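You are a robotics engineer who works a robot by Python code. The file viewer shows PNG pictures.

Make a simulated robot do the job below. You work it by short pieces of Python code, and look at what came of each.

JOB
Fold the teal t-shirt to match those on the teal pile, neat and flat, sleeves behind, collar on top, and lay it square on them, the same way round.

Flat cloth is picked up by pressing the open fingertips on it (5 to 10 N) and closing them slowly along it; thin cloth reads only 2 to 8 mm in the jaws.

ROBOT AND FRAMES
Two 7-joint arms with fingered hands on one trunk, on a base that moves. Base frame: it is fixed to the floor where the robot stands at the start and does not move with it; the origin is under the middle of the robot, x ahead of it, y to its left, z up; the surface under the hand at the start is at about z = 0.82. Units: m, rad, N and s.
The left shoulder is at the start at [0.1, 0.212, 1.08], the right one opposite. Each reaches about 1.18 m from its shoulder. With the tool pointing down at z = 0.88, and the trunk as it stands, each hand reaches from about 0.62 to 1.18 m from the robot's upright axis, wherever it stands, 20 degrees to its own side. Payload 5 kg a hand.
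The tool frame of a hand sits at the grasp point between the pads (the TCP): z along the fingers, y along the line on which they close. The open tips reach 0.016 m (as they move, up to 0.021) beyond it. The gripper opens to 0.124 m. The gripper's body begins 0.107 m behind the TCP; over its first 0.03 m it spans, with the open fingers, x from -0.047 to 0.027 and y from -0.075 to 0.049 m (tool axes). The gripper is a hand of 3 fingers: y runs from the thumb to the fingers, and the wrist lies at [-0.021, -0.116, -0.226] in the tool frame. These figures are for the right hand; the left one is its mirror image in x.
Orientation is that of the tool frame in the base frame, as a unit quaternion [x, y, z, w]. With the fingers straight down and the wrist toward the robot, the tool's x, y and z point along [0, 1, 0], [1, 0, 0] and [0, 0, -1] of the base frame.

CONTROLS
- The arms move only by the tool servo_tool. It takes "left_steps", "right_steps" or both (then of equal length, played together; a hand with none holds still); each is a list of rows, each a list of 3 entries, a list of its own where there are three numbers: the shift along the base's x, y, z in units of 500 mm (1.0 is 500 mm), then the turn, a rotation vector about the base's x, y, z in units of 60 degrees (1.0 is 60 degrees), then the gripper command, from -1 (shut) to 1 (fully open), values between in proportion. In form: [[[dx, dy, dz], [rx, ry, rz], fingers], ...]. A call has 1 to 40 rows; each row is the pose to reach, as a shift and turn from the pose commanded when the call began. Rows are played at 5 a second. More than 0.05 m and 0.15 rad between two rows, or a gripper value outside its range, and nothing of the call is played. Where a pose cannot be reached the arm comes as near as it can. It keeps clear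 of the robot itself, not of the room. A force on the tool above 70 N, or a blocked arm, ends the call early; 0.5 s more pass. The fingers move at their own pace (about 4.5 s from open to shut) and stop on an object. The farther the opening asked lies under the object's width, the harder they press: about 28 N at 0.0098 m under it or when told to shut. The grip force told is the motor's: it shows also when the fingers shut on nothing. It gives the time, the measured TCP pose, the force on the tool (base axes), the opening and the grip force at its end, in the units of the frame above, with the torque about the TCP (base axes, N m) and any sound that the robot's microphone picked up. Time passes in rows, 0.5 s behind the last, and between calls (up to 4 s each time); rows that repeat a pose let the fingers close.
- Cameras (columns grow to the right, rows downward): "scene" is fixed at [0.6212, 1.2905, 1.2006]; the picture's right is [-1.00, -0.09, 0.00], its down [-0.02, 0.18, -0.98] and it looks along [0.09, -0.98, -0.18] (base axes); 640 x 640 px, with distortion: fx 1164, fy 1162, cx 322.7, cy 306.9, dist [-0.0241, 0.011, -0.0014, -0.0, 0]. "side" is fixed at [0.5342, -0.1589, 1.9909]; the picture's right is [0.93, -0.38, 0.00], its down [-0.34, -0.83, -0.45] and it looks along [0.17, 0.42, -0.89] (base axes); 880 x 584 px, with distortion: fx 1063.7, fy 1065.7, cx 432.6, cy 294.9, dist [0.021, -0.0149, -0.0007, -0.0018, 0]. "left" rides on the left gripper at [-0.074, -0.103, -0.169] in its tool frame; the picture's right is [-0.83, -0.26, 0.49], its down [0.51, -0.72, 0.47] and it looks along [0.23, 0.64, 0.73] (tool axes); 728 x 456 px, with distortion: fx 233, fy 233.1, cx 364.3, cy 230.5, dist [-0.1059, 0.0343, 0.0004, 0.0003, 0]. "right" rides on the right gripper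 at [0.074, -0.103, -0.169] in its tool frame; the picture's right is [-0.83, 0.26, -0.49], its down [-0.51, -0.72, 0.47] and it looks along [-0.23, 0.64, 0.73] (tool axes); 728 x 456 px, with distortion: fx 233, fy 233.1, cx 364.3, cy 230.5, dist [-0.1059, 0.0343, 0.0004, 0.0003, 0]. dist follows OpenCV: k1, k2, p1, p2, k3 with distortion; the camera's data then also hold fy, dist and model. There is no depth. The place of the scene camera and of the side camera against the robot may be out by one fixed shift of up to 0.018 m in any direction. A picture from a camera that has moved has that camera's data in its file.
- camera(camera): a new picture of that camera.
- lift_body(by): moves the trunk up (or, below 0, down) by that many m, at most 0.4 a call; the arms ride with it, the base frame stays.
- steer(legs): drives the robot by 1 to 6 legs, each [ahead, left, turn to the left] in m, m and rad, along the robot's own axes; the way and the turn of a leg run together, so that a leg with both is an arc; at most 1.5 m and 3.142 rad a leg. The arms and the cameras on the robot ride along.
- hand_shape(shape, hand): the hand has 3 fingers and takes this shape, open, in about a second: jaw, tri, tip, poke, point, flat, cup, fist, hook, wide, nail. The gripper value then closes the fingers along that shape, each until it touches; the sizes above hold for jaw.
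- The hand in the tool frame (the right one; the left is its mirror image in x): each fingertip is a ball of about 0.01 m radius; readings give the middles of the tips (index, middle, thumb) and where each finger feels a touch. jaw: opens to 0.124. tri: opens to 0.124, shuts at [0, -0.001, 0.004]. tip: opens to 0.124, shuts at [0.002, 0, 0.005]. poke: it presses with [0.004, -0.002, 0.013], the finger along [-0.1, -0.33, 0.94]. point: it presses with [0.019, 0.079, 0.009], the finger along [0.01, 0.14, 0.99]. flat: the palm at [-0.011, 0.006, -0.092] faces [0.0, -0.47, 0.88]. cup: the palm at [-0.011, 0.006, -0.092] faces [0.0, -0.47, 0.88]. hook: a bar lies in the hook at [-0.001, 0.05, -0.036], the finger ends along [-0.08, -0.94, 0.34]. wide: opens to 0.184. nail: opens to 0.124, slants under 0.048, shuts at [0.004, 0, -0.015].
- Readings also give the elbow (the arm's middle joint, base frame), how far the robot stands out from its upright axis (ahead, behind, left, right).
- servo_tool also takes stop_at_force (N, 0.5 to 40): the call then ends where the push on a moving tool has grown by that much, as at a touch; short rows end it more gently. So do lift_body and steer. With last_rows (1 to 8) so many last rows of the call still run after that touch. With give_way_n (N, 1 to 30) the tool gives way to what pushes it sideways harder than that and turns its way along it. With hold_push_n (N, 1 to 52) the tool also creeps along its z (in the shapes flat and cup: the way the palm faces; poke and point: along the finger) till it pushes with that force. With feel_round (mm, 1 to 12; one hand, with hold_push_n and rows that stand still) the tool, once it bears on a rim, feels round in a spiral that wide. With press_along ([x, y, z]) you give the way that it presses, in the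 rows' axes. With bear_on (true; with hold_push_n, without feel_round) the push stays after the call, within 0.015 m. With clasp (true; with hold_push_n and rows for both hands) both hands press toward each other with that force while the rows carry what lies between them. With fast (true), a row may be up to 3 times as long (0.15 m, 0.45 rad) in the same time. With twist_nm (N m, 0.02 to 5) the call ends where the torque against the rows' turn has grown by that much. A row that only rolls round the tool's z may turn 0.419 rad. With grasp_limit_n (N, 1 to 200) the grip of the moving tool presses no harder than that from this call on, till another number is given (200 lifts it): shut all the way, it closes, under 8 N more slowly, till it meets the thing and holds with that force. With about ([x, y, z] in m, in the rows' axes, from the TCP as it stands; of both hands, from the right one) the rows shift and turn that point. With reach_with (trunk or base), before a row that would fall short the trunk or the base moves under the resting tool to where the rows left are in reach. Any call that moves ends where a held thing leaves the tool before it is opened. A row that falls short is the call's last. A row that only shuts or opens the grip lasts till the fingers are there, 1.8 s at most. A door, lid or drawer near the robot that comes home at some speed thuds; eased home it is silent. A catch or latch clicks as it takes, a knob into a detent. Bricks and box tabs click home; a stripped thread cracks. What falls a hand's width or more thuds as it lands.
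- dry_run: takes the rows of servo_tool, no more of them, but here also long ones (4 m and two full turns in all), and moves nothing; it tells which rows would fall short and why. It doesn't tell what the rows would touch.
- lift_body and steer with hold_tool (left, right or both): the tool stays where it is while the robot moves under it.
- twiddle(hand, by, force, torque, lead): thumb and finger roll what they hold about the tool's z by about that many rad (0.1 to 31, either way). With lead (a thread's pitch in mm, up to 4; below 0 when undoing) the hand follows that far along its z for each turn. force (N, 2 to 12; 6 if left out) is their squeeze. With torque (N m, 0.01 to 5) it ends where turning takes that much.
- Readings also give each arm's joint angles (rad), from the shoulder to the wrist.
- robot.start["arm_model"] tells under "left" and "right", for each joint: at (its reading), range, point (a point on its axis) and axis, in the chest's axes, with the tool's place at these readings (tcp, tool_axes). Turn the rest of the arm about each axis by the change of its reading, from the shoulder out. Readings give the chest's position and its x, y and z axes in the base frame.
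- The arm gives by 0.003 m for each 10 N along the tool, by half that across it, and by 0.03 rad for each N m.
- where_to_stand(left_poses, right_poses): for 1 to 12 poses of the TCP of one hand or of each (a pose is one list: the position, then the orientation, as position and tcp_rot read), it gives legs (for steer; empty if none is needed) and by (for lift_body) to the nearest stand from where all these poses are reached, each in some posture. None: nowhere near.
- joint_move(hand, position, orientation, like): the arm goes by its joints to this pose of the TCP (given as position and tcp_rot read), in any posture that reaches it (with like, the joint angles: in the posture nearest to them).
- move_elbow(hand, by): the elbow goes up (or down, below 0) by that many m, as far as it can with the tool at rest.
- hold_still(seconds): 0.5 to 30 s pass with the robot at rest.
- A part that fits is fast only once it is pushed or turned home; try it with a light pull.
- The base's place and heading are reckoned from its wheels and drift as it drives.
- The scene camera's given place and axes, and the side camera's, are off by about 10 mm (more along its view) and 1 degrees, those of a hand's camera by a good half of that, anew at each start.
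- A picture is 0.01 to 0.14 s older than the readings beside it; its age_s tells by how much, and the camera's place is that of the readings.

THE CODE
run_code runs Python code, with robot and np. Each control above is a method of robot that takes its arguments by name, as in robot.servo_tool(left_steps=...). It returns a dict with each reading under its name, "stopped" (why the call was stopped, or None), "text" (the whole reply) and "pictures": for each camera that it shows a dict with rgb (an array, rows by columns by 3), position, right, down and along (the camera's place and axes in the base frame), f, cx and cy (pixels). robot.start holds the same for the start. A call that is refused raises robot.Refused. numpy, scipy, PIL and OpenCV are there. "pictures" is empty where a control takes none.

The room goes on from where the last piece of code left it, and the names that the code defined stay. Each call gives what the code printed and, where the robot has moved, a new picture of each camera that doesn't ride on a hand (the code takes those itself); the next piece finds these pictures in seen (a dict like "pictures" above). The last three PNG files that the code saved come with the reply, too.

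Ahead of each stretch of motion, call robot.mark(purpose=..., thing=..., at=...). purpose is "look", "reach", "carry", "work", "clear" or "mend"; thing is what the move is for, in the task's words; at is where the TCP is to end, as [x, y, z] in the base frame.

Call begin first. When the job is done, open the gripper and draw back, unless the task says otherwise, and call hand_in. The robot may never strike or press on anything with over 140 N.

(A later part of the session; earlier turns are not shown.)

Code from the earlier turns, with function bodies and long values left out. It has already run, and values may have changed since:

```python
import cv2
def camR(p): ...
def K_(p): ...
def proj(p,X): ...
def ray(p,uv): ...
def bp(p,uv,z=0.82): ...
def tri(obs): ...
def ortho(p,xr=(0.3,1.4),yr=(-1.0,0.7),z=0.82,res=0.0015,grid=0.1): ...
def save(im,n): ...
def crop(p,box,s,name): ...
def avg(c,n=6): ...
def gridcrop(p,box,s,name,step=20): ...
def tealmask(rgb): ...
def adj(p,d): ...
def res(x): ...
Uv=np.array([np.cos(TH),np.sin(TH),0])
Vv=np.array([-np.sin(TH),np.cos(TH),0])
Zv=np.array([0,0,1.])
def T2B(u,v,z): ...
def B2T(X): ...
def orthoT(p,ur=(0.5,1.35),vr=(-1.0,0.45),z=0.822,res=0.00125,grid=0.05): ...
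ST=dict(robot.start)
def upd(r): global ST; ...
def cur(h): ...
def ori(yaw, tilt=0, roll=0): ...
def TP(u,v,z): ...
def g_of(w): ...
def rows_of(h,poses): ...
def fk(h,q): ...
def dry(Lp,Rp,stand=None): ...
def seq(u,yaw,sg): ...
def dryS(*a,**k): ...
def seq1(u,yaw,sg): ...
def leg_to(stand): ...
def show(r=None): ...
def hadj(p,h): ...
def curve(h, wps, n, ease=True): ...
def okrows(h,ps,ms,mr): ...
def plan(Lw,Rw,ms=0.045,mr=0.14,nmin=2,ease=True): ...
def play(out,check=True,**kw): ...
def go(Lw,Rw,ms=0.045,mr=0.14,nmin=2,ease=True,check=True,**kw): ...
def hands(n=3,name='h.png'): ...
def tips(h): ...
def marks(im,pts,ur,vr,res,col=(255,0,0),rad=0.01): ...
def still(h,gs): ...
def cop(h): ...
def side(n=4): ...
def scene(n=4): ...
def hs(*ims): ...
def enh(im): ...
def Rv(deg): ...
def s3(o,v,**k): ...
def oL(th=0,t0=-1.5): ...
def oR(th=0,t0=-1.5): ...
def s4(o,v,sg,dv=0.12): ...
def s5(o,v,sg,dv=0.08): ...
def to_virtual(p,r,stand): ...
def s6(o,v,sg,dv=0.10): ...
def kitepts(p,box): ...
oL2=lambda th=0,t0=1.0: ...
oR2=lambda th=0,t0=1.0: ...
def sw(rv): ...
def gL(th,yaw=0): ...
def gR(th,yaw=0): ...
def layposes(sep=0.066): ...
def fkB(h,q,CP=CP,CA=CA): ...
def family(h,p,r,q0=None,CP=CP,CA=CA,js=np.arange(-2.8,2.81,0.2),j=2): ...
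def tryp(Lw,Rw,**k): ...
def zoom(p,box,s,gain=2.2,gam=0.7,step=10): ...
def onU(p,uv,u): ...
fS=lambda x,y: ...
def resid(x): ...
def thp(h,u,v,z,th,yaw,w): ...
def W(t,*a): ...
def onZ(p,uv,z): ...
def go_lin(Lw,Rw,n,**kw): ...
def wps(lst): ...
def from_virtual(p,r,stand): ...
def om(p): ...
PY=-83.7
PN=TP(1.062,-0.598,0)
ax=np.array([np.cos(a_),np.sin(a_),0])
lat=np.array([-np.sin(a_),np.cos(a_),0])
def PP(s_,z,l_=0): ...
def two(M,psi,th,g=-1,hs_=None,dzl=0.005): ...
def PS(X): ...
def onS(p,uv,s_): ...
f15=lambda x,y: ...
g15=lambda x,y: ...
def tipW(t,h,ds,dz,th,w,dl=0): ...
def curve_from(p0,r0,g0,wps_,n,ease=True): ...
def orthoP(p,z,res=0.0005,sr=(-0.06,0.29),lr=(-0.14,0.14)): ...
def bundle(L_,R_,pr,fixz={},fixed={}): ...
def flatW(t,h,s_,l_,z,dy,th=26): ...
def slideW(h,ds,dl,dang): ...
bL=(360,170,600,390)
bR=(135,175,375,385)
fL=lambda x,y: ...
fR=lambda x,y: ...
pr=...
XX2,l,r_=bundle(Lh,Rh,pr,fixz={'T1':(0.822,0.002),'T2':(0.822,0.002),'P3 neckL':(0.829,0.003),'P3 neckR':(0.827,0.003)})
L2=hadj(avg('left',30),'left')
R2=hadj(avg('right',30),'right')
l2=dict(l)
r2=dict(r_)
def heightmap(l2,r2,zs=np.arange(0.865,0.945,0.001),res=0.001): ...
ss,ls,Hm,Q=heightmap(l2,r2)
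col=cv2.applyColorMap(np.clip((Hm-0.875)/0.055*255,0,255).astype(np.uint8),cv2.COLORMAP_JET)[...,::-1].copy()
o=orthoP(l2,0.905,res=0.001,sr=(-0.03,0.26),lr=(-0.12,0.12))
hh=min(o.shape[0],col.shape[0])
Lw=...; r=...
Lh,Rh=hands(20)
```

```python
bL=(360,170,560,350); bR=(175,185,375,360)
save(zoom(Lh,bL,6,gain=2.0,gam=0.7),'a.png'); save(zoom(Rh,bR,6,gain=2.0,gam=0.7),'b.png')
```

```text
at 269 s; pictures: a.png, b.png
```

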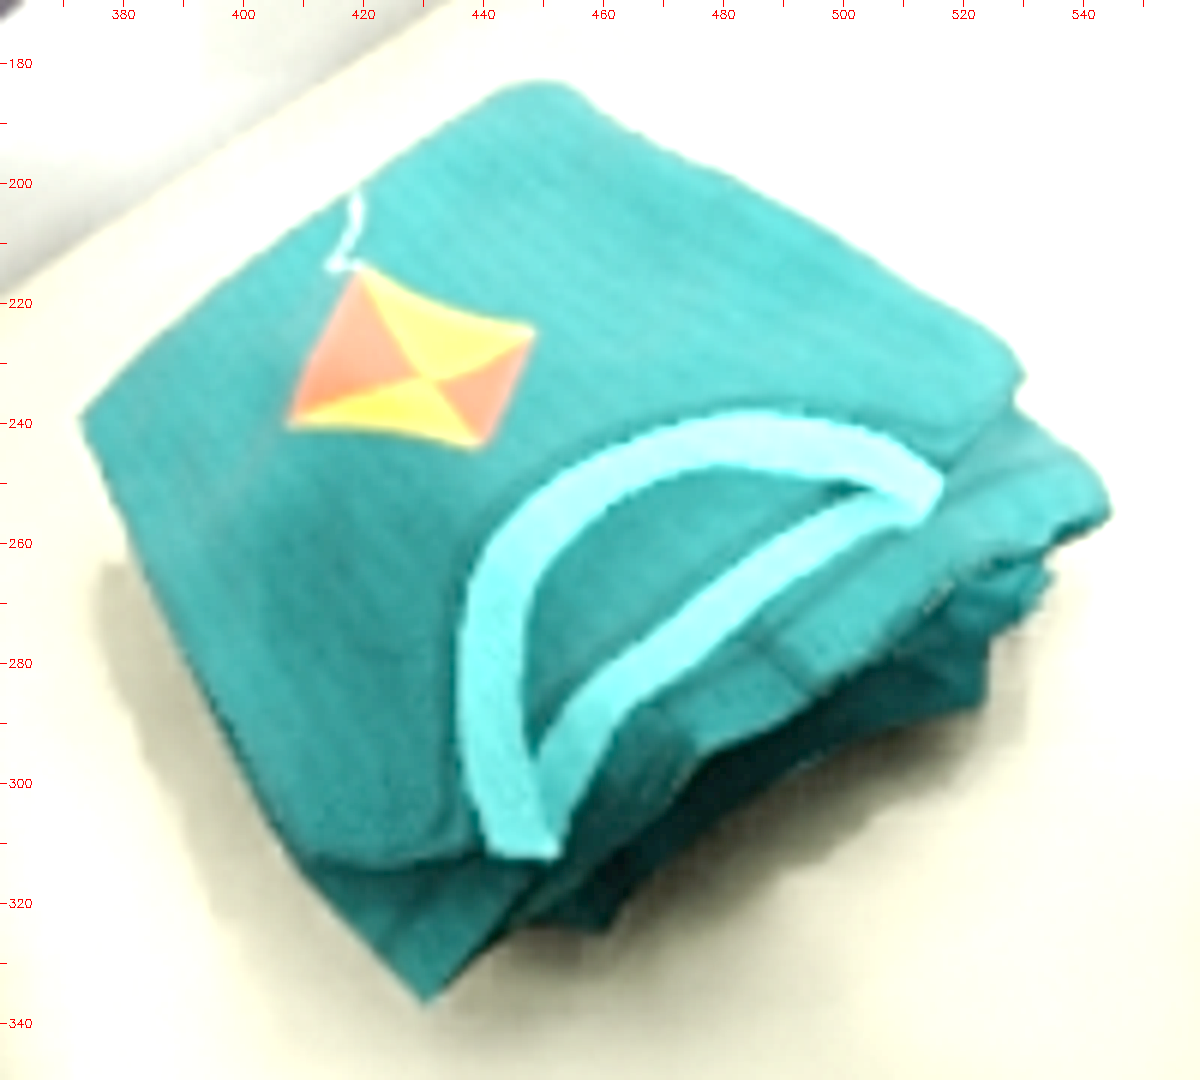

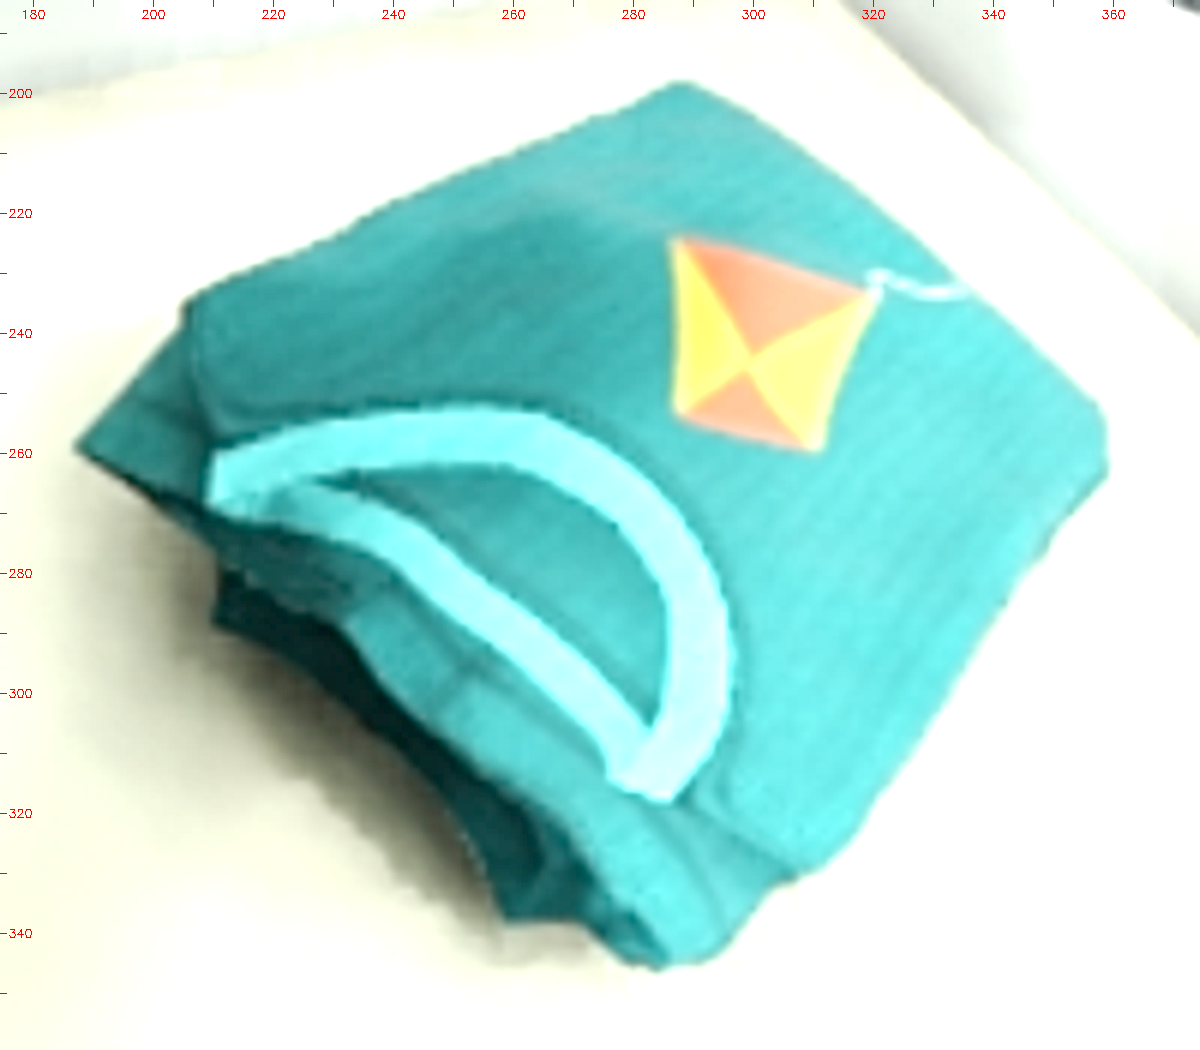

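```python
fL=lambda x,y:(bL[0]+x/6-0.5,bL[1]+y/6-0.5); fR=lambda x,y:(bR[0]+x/6-0.5,bR[1]+y/6-0.5)
pr={'farL':(fL(80,418),fR(684,81)),'kTip':(fL(360,264),fR(877,291)),'kL':(fL(286,429),fR(670,236)),'kR':(fL(538,329),fR(821,453)),'kTop':(fL(484,450),fR(676,414)),'kC':(fL(429,380),fR(750,363)),'kink':(fL(331,268),fR(877,274)),
'neckL':(fL(562,859),fR(207,505)),'collL':(fL(489,855),fR(214,456)),'neckR':(fL(922,528),fR(610,780)),'collR':(fL(944,484),fR(668,803)),
'shL':(fL(298,852),fR(183,305)),'hemL':(fL(427,1005),fR(73,447)),'hemR':(fL(1112,515),fR(700,965)),
'P3 neckL':(fL(603,935),fR(212,622)),'P3 neckR':(fL(985,703),fR(505,922)),
'T1':(f15(511,347),g15(462,950)),'T2':(f15(826,142),g15(716,1192))}
XX3,l,r_=bundle(Lh,Rh,pr,fixz={'T1':(0.822,0.002),'T2':(0.822,0.002),'P3 neckL':(0.829,0.003),'P3 neckR':(0.827,0.003)})
for k,X in XX3.items(): print(k,PS(X),PS(XX2[k]))
ss,ls,Hm,Q=heightmap(l,r_)
print('l    ',np.round(ls[20:221:20],2))
for i in range(50,251,20): print('%.2f'%ss[i],' '.join('%3.0f(%1.0f)'%((Hm[i,j]-0.881)*1000,Q[i,j]*10) for j in range(20,221,20)))
save(np.hstack([orthoP(l,0.9),orthoP(r_,0.9)]),'c.png')
st=robot.start['pictures']
save(np.vstack([np.hstack([st['side']['rgb'][:300,:640],seen['side']['rgb'][:300,:640]]),np.hstack([st['scene']['rgb'][180:460],seen['scene']['rgb'][180:460]])]),'a.png')
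```

```text
cost 4.615993391710035 [ 0.0017  0.0024 -0.0011 -0.0031 -0.0033  0.0049 -0.0017 -0.0024  0.0001  0.0036  0.0003 -0.0062]
farL [0.2118 0.0945 0.9026] [0.2163 0.0949 0.9004]
kTip [ 0.1832 -0.0076  0.9075] [ 0.1847 -0.0091  0.9051]
kL [0.1338 0.0427 0.9138] [0.1344 0.0394 0.9175]
kR [ 0.1244 -0.0313  0.8957] [ 0.126  -0.0326  0.8977]
kTop [0.0983 0.0039 0.8972] [0.0995 0.0026 0.9004]
kC [0.1295 0.0017 0.9001] [0.1301 0.0009 0.9018]
kink [ 0.1987 -0.0015  0.9011] [ 0.1976 -0.0029  0.9054]
neckL [-0.0101  0.052   0.8984] [-0.0056  0.0499  0.8979]
collL [0.0037 0.0645 0.8916] [0.0037 0.0614 0.8995]
neckR [ 0.0036 -0.0518  0.8979] [ 0.004  -0.0534  0.9007]
collR [ 0.0116 -0.0644  0.8932] [ 0.0116 -0.0655  0.8951]
shL [0.0254 0.1003 0.898 ] [0.0236 0.0965 0.904 ]
hemL [-0.0028  0.0971  0.865 ] [-0.0031  0.0963  0.8692]
hemR [ 0.0006 -0.0936  0.8645] [-0.0076 -0.0882  0.8782]
P3 neckL [0.0065 0.0552 0.8282] [0.0075 0.0555 0.8282]
P3 neckR [-0.0016 -0.0515  0.8287] [-0.0013 -0.0507  0.8289]
T1 [0.4666 0.1837 0.8219] [0.4667 0.1855 0.8219]
T2 [ 0.368  -0.5149  0.822 ] [ 0.3711 -0.5149  0.8219]
l     [ 0.1   0.08  0.06  0.04  0.02 -0.   -0.02 -0.04 -0.06 -0.08 -0.1 ]
0.21  18(9)  21(8)  27(9)  40(9)  44(9)  41(9)  20(9)  37(9)  37(9)  20(9)  21(9)
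0.19  14(8) -16(5)  42(7)  55(9)  51(9)  23(9)  22(8)  18(8)  39(8)  -4(7)   7(7)
0.17  15(8)   5(6)  26(6)  62(9)  27(9)  21(9)  17(9)  15(9)  16(8)  18(5)   9(7)
0.15  11(8)   9(5)  27(6)  30(7)  30(9)  20(9)  15(10)  15(9)  15(7)  -6(5)  11(7)
0.13  11(7)   4(2)  30(6)  32(9)  30(9)  19(9)  16(9)  16(9)  15(8)  18(8)  17(8)
0.11  11(7)  51(3)  33(6)  31(8)  28(8)  17(8)  13(9)  16(9)  16(8)  18(8)  17(9)
0.09   9(5)   0(5)  26(8)  27(7)   5(7)  14(8)  15(8)  16(8)  17(8)  17(9)  17(9)
0.07   5(5)  21(6)  23(8)  22(7)  17(8)  13(9)  19(9)  19(9)  17(8)  16(8)  11(8)
0.05  34(4)  20(6)  16(6)  17(8)  13(8) -15(8)  24(9)  18(9)  17(9)  16(8)  10(8)
0.03  10(6)  18(5)  14(9)  12(9)   6(8)  -5(9)  10(8)  15(9)  16(9)  17(7)   7(6)
0.01 -12(7)  13(6)  13(9)  10(7)  16(8)   9(9)  32(9)  19(9)  16(8)  13(3)  -6(7)
at 269 s; pictures: c.png, a.png
```

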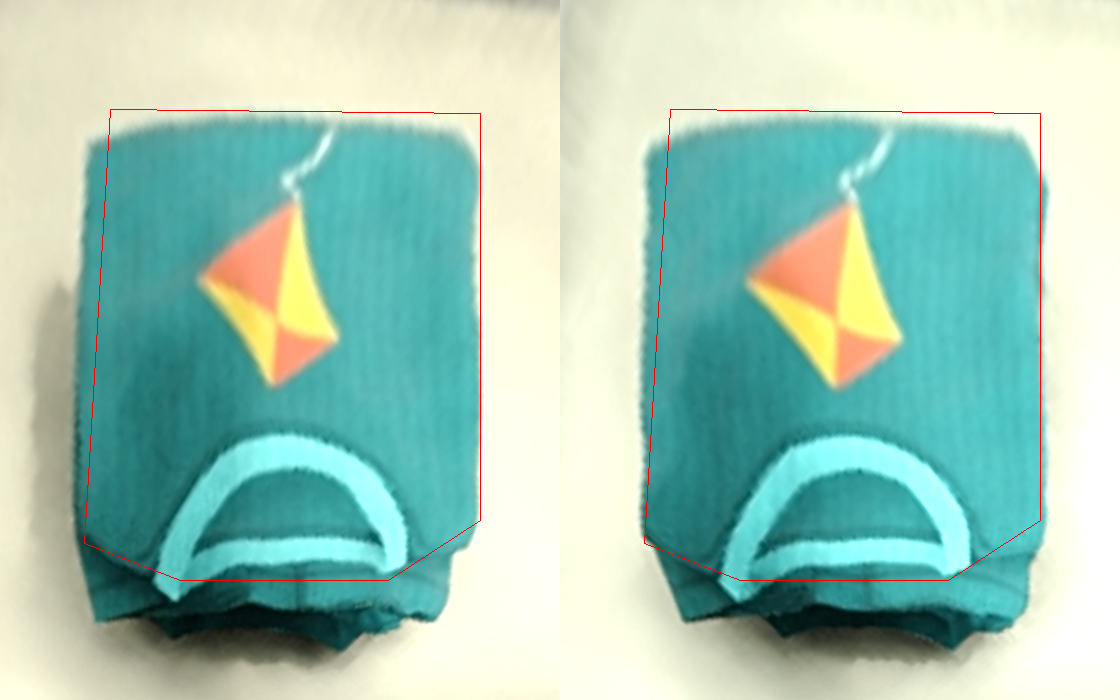

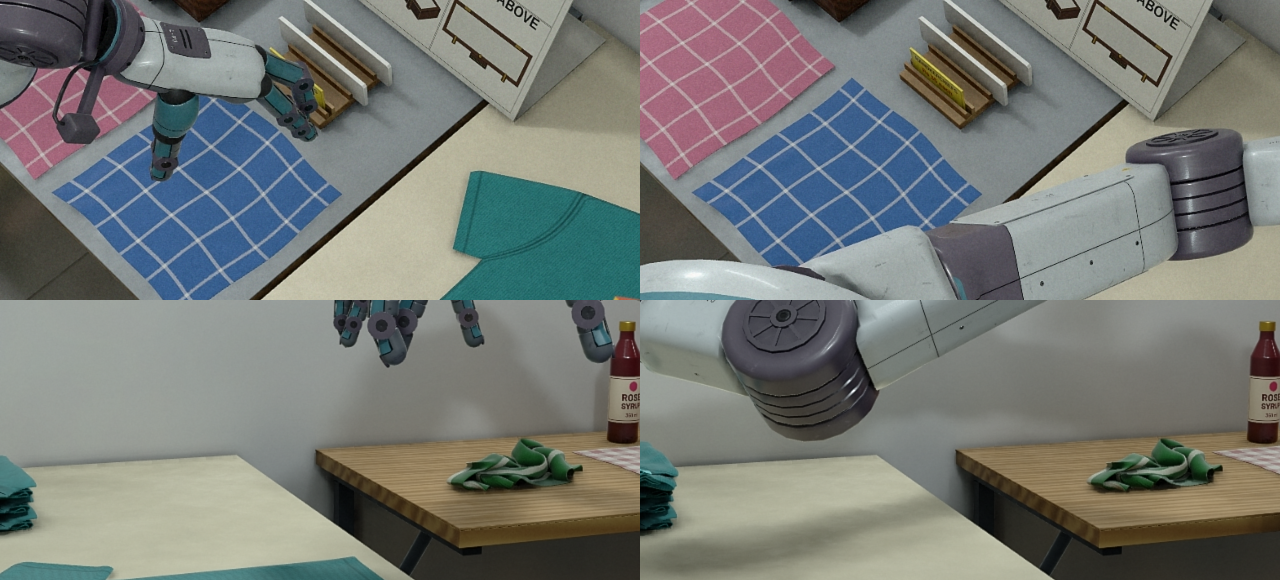

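```python
d=-Uv*0.10+Vv*0.07+Zv*0.03
pL,rL=cur('left'); pR,rR=cur('right')
robot.mark(purpose='clear',thing='teal t-shirt',at=list(map(float,pR+d)))
r=go([(1,pL+d,rL,1.0)],[(1,pR+d,rR,1.0)],nmin=7)
for h in ('left','right'): r=upd(robot.hand_shape(shape='jaw',hand=h))
show(r)
Lh,Rh=hands(4)
```

```text
rows 7
left T [ 1.0518 -0.5055  1.0799] F [-0.   0.2 -0.5] w 0.119 gf 0.0 elbow [0.8957 0.0216 1.082 ]
right T [ 0.8632 -0.5299  1.0847] F [0.4 0.1 0.3] w 0.119 gf 0.2 elbow [ 0.4387 -0.6583  1.196 ]
left T [ 1.0516 -0.5057  1.0799] F [ 0.4  0.1 -0.5] w 0.1159 gf 0.0 elbow [0.8962 0.0203 1.082 ]
right T [ 0.8632 -0.5296  1.0845] F [-0.2  0.1  0.6] w 0.1179 gf 0.1 elbow [ 0.439  -0.6571  1.196 ]
at 275 s; pictures: scene, side, h.png
```

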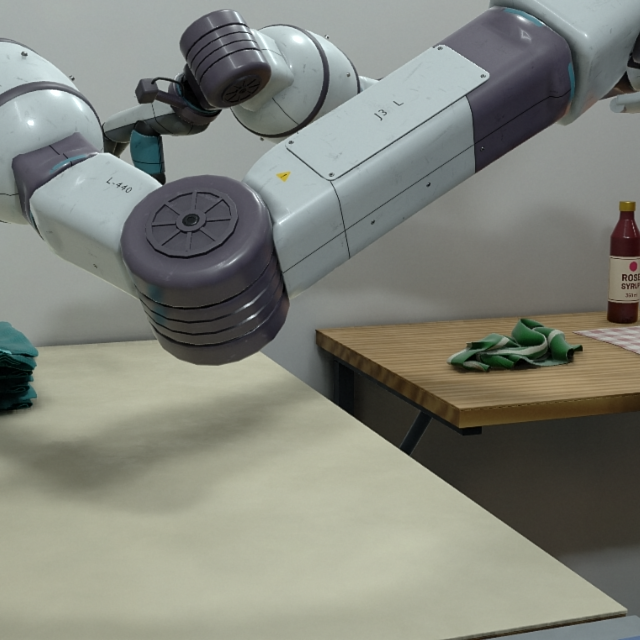

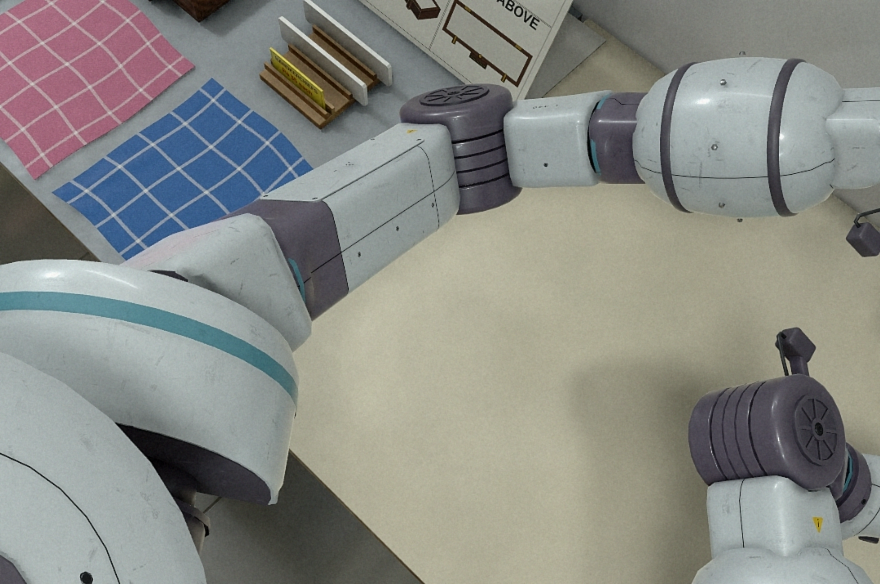

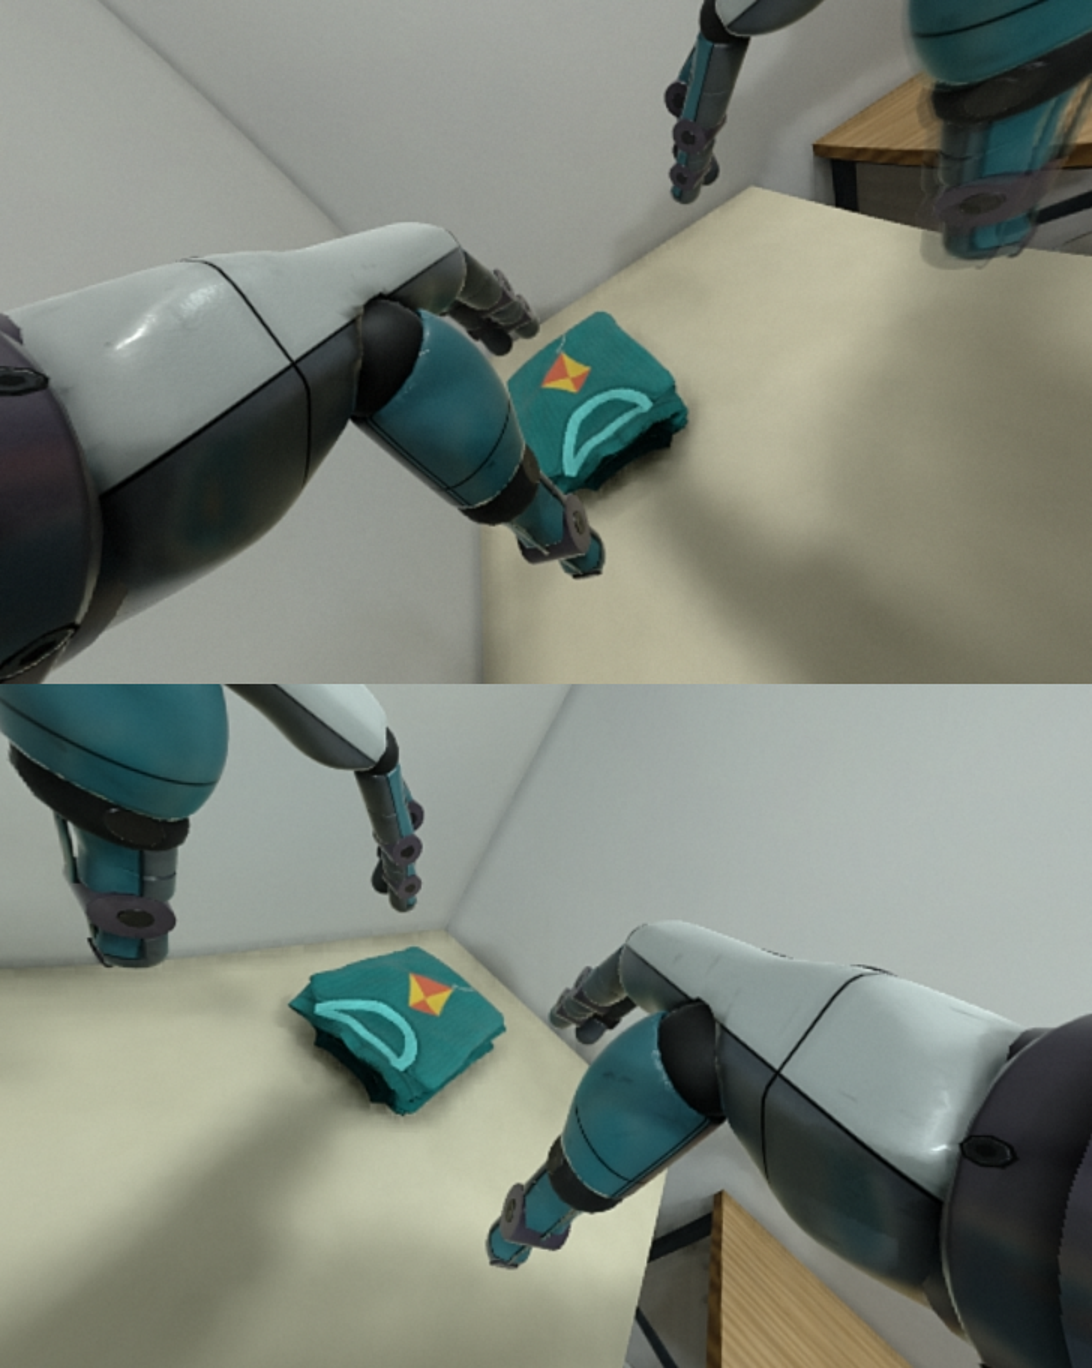

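Request:
hand_in()

```text
Handed in.
```

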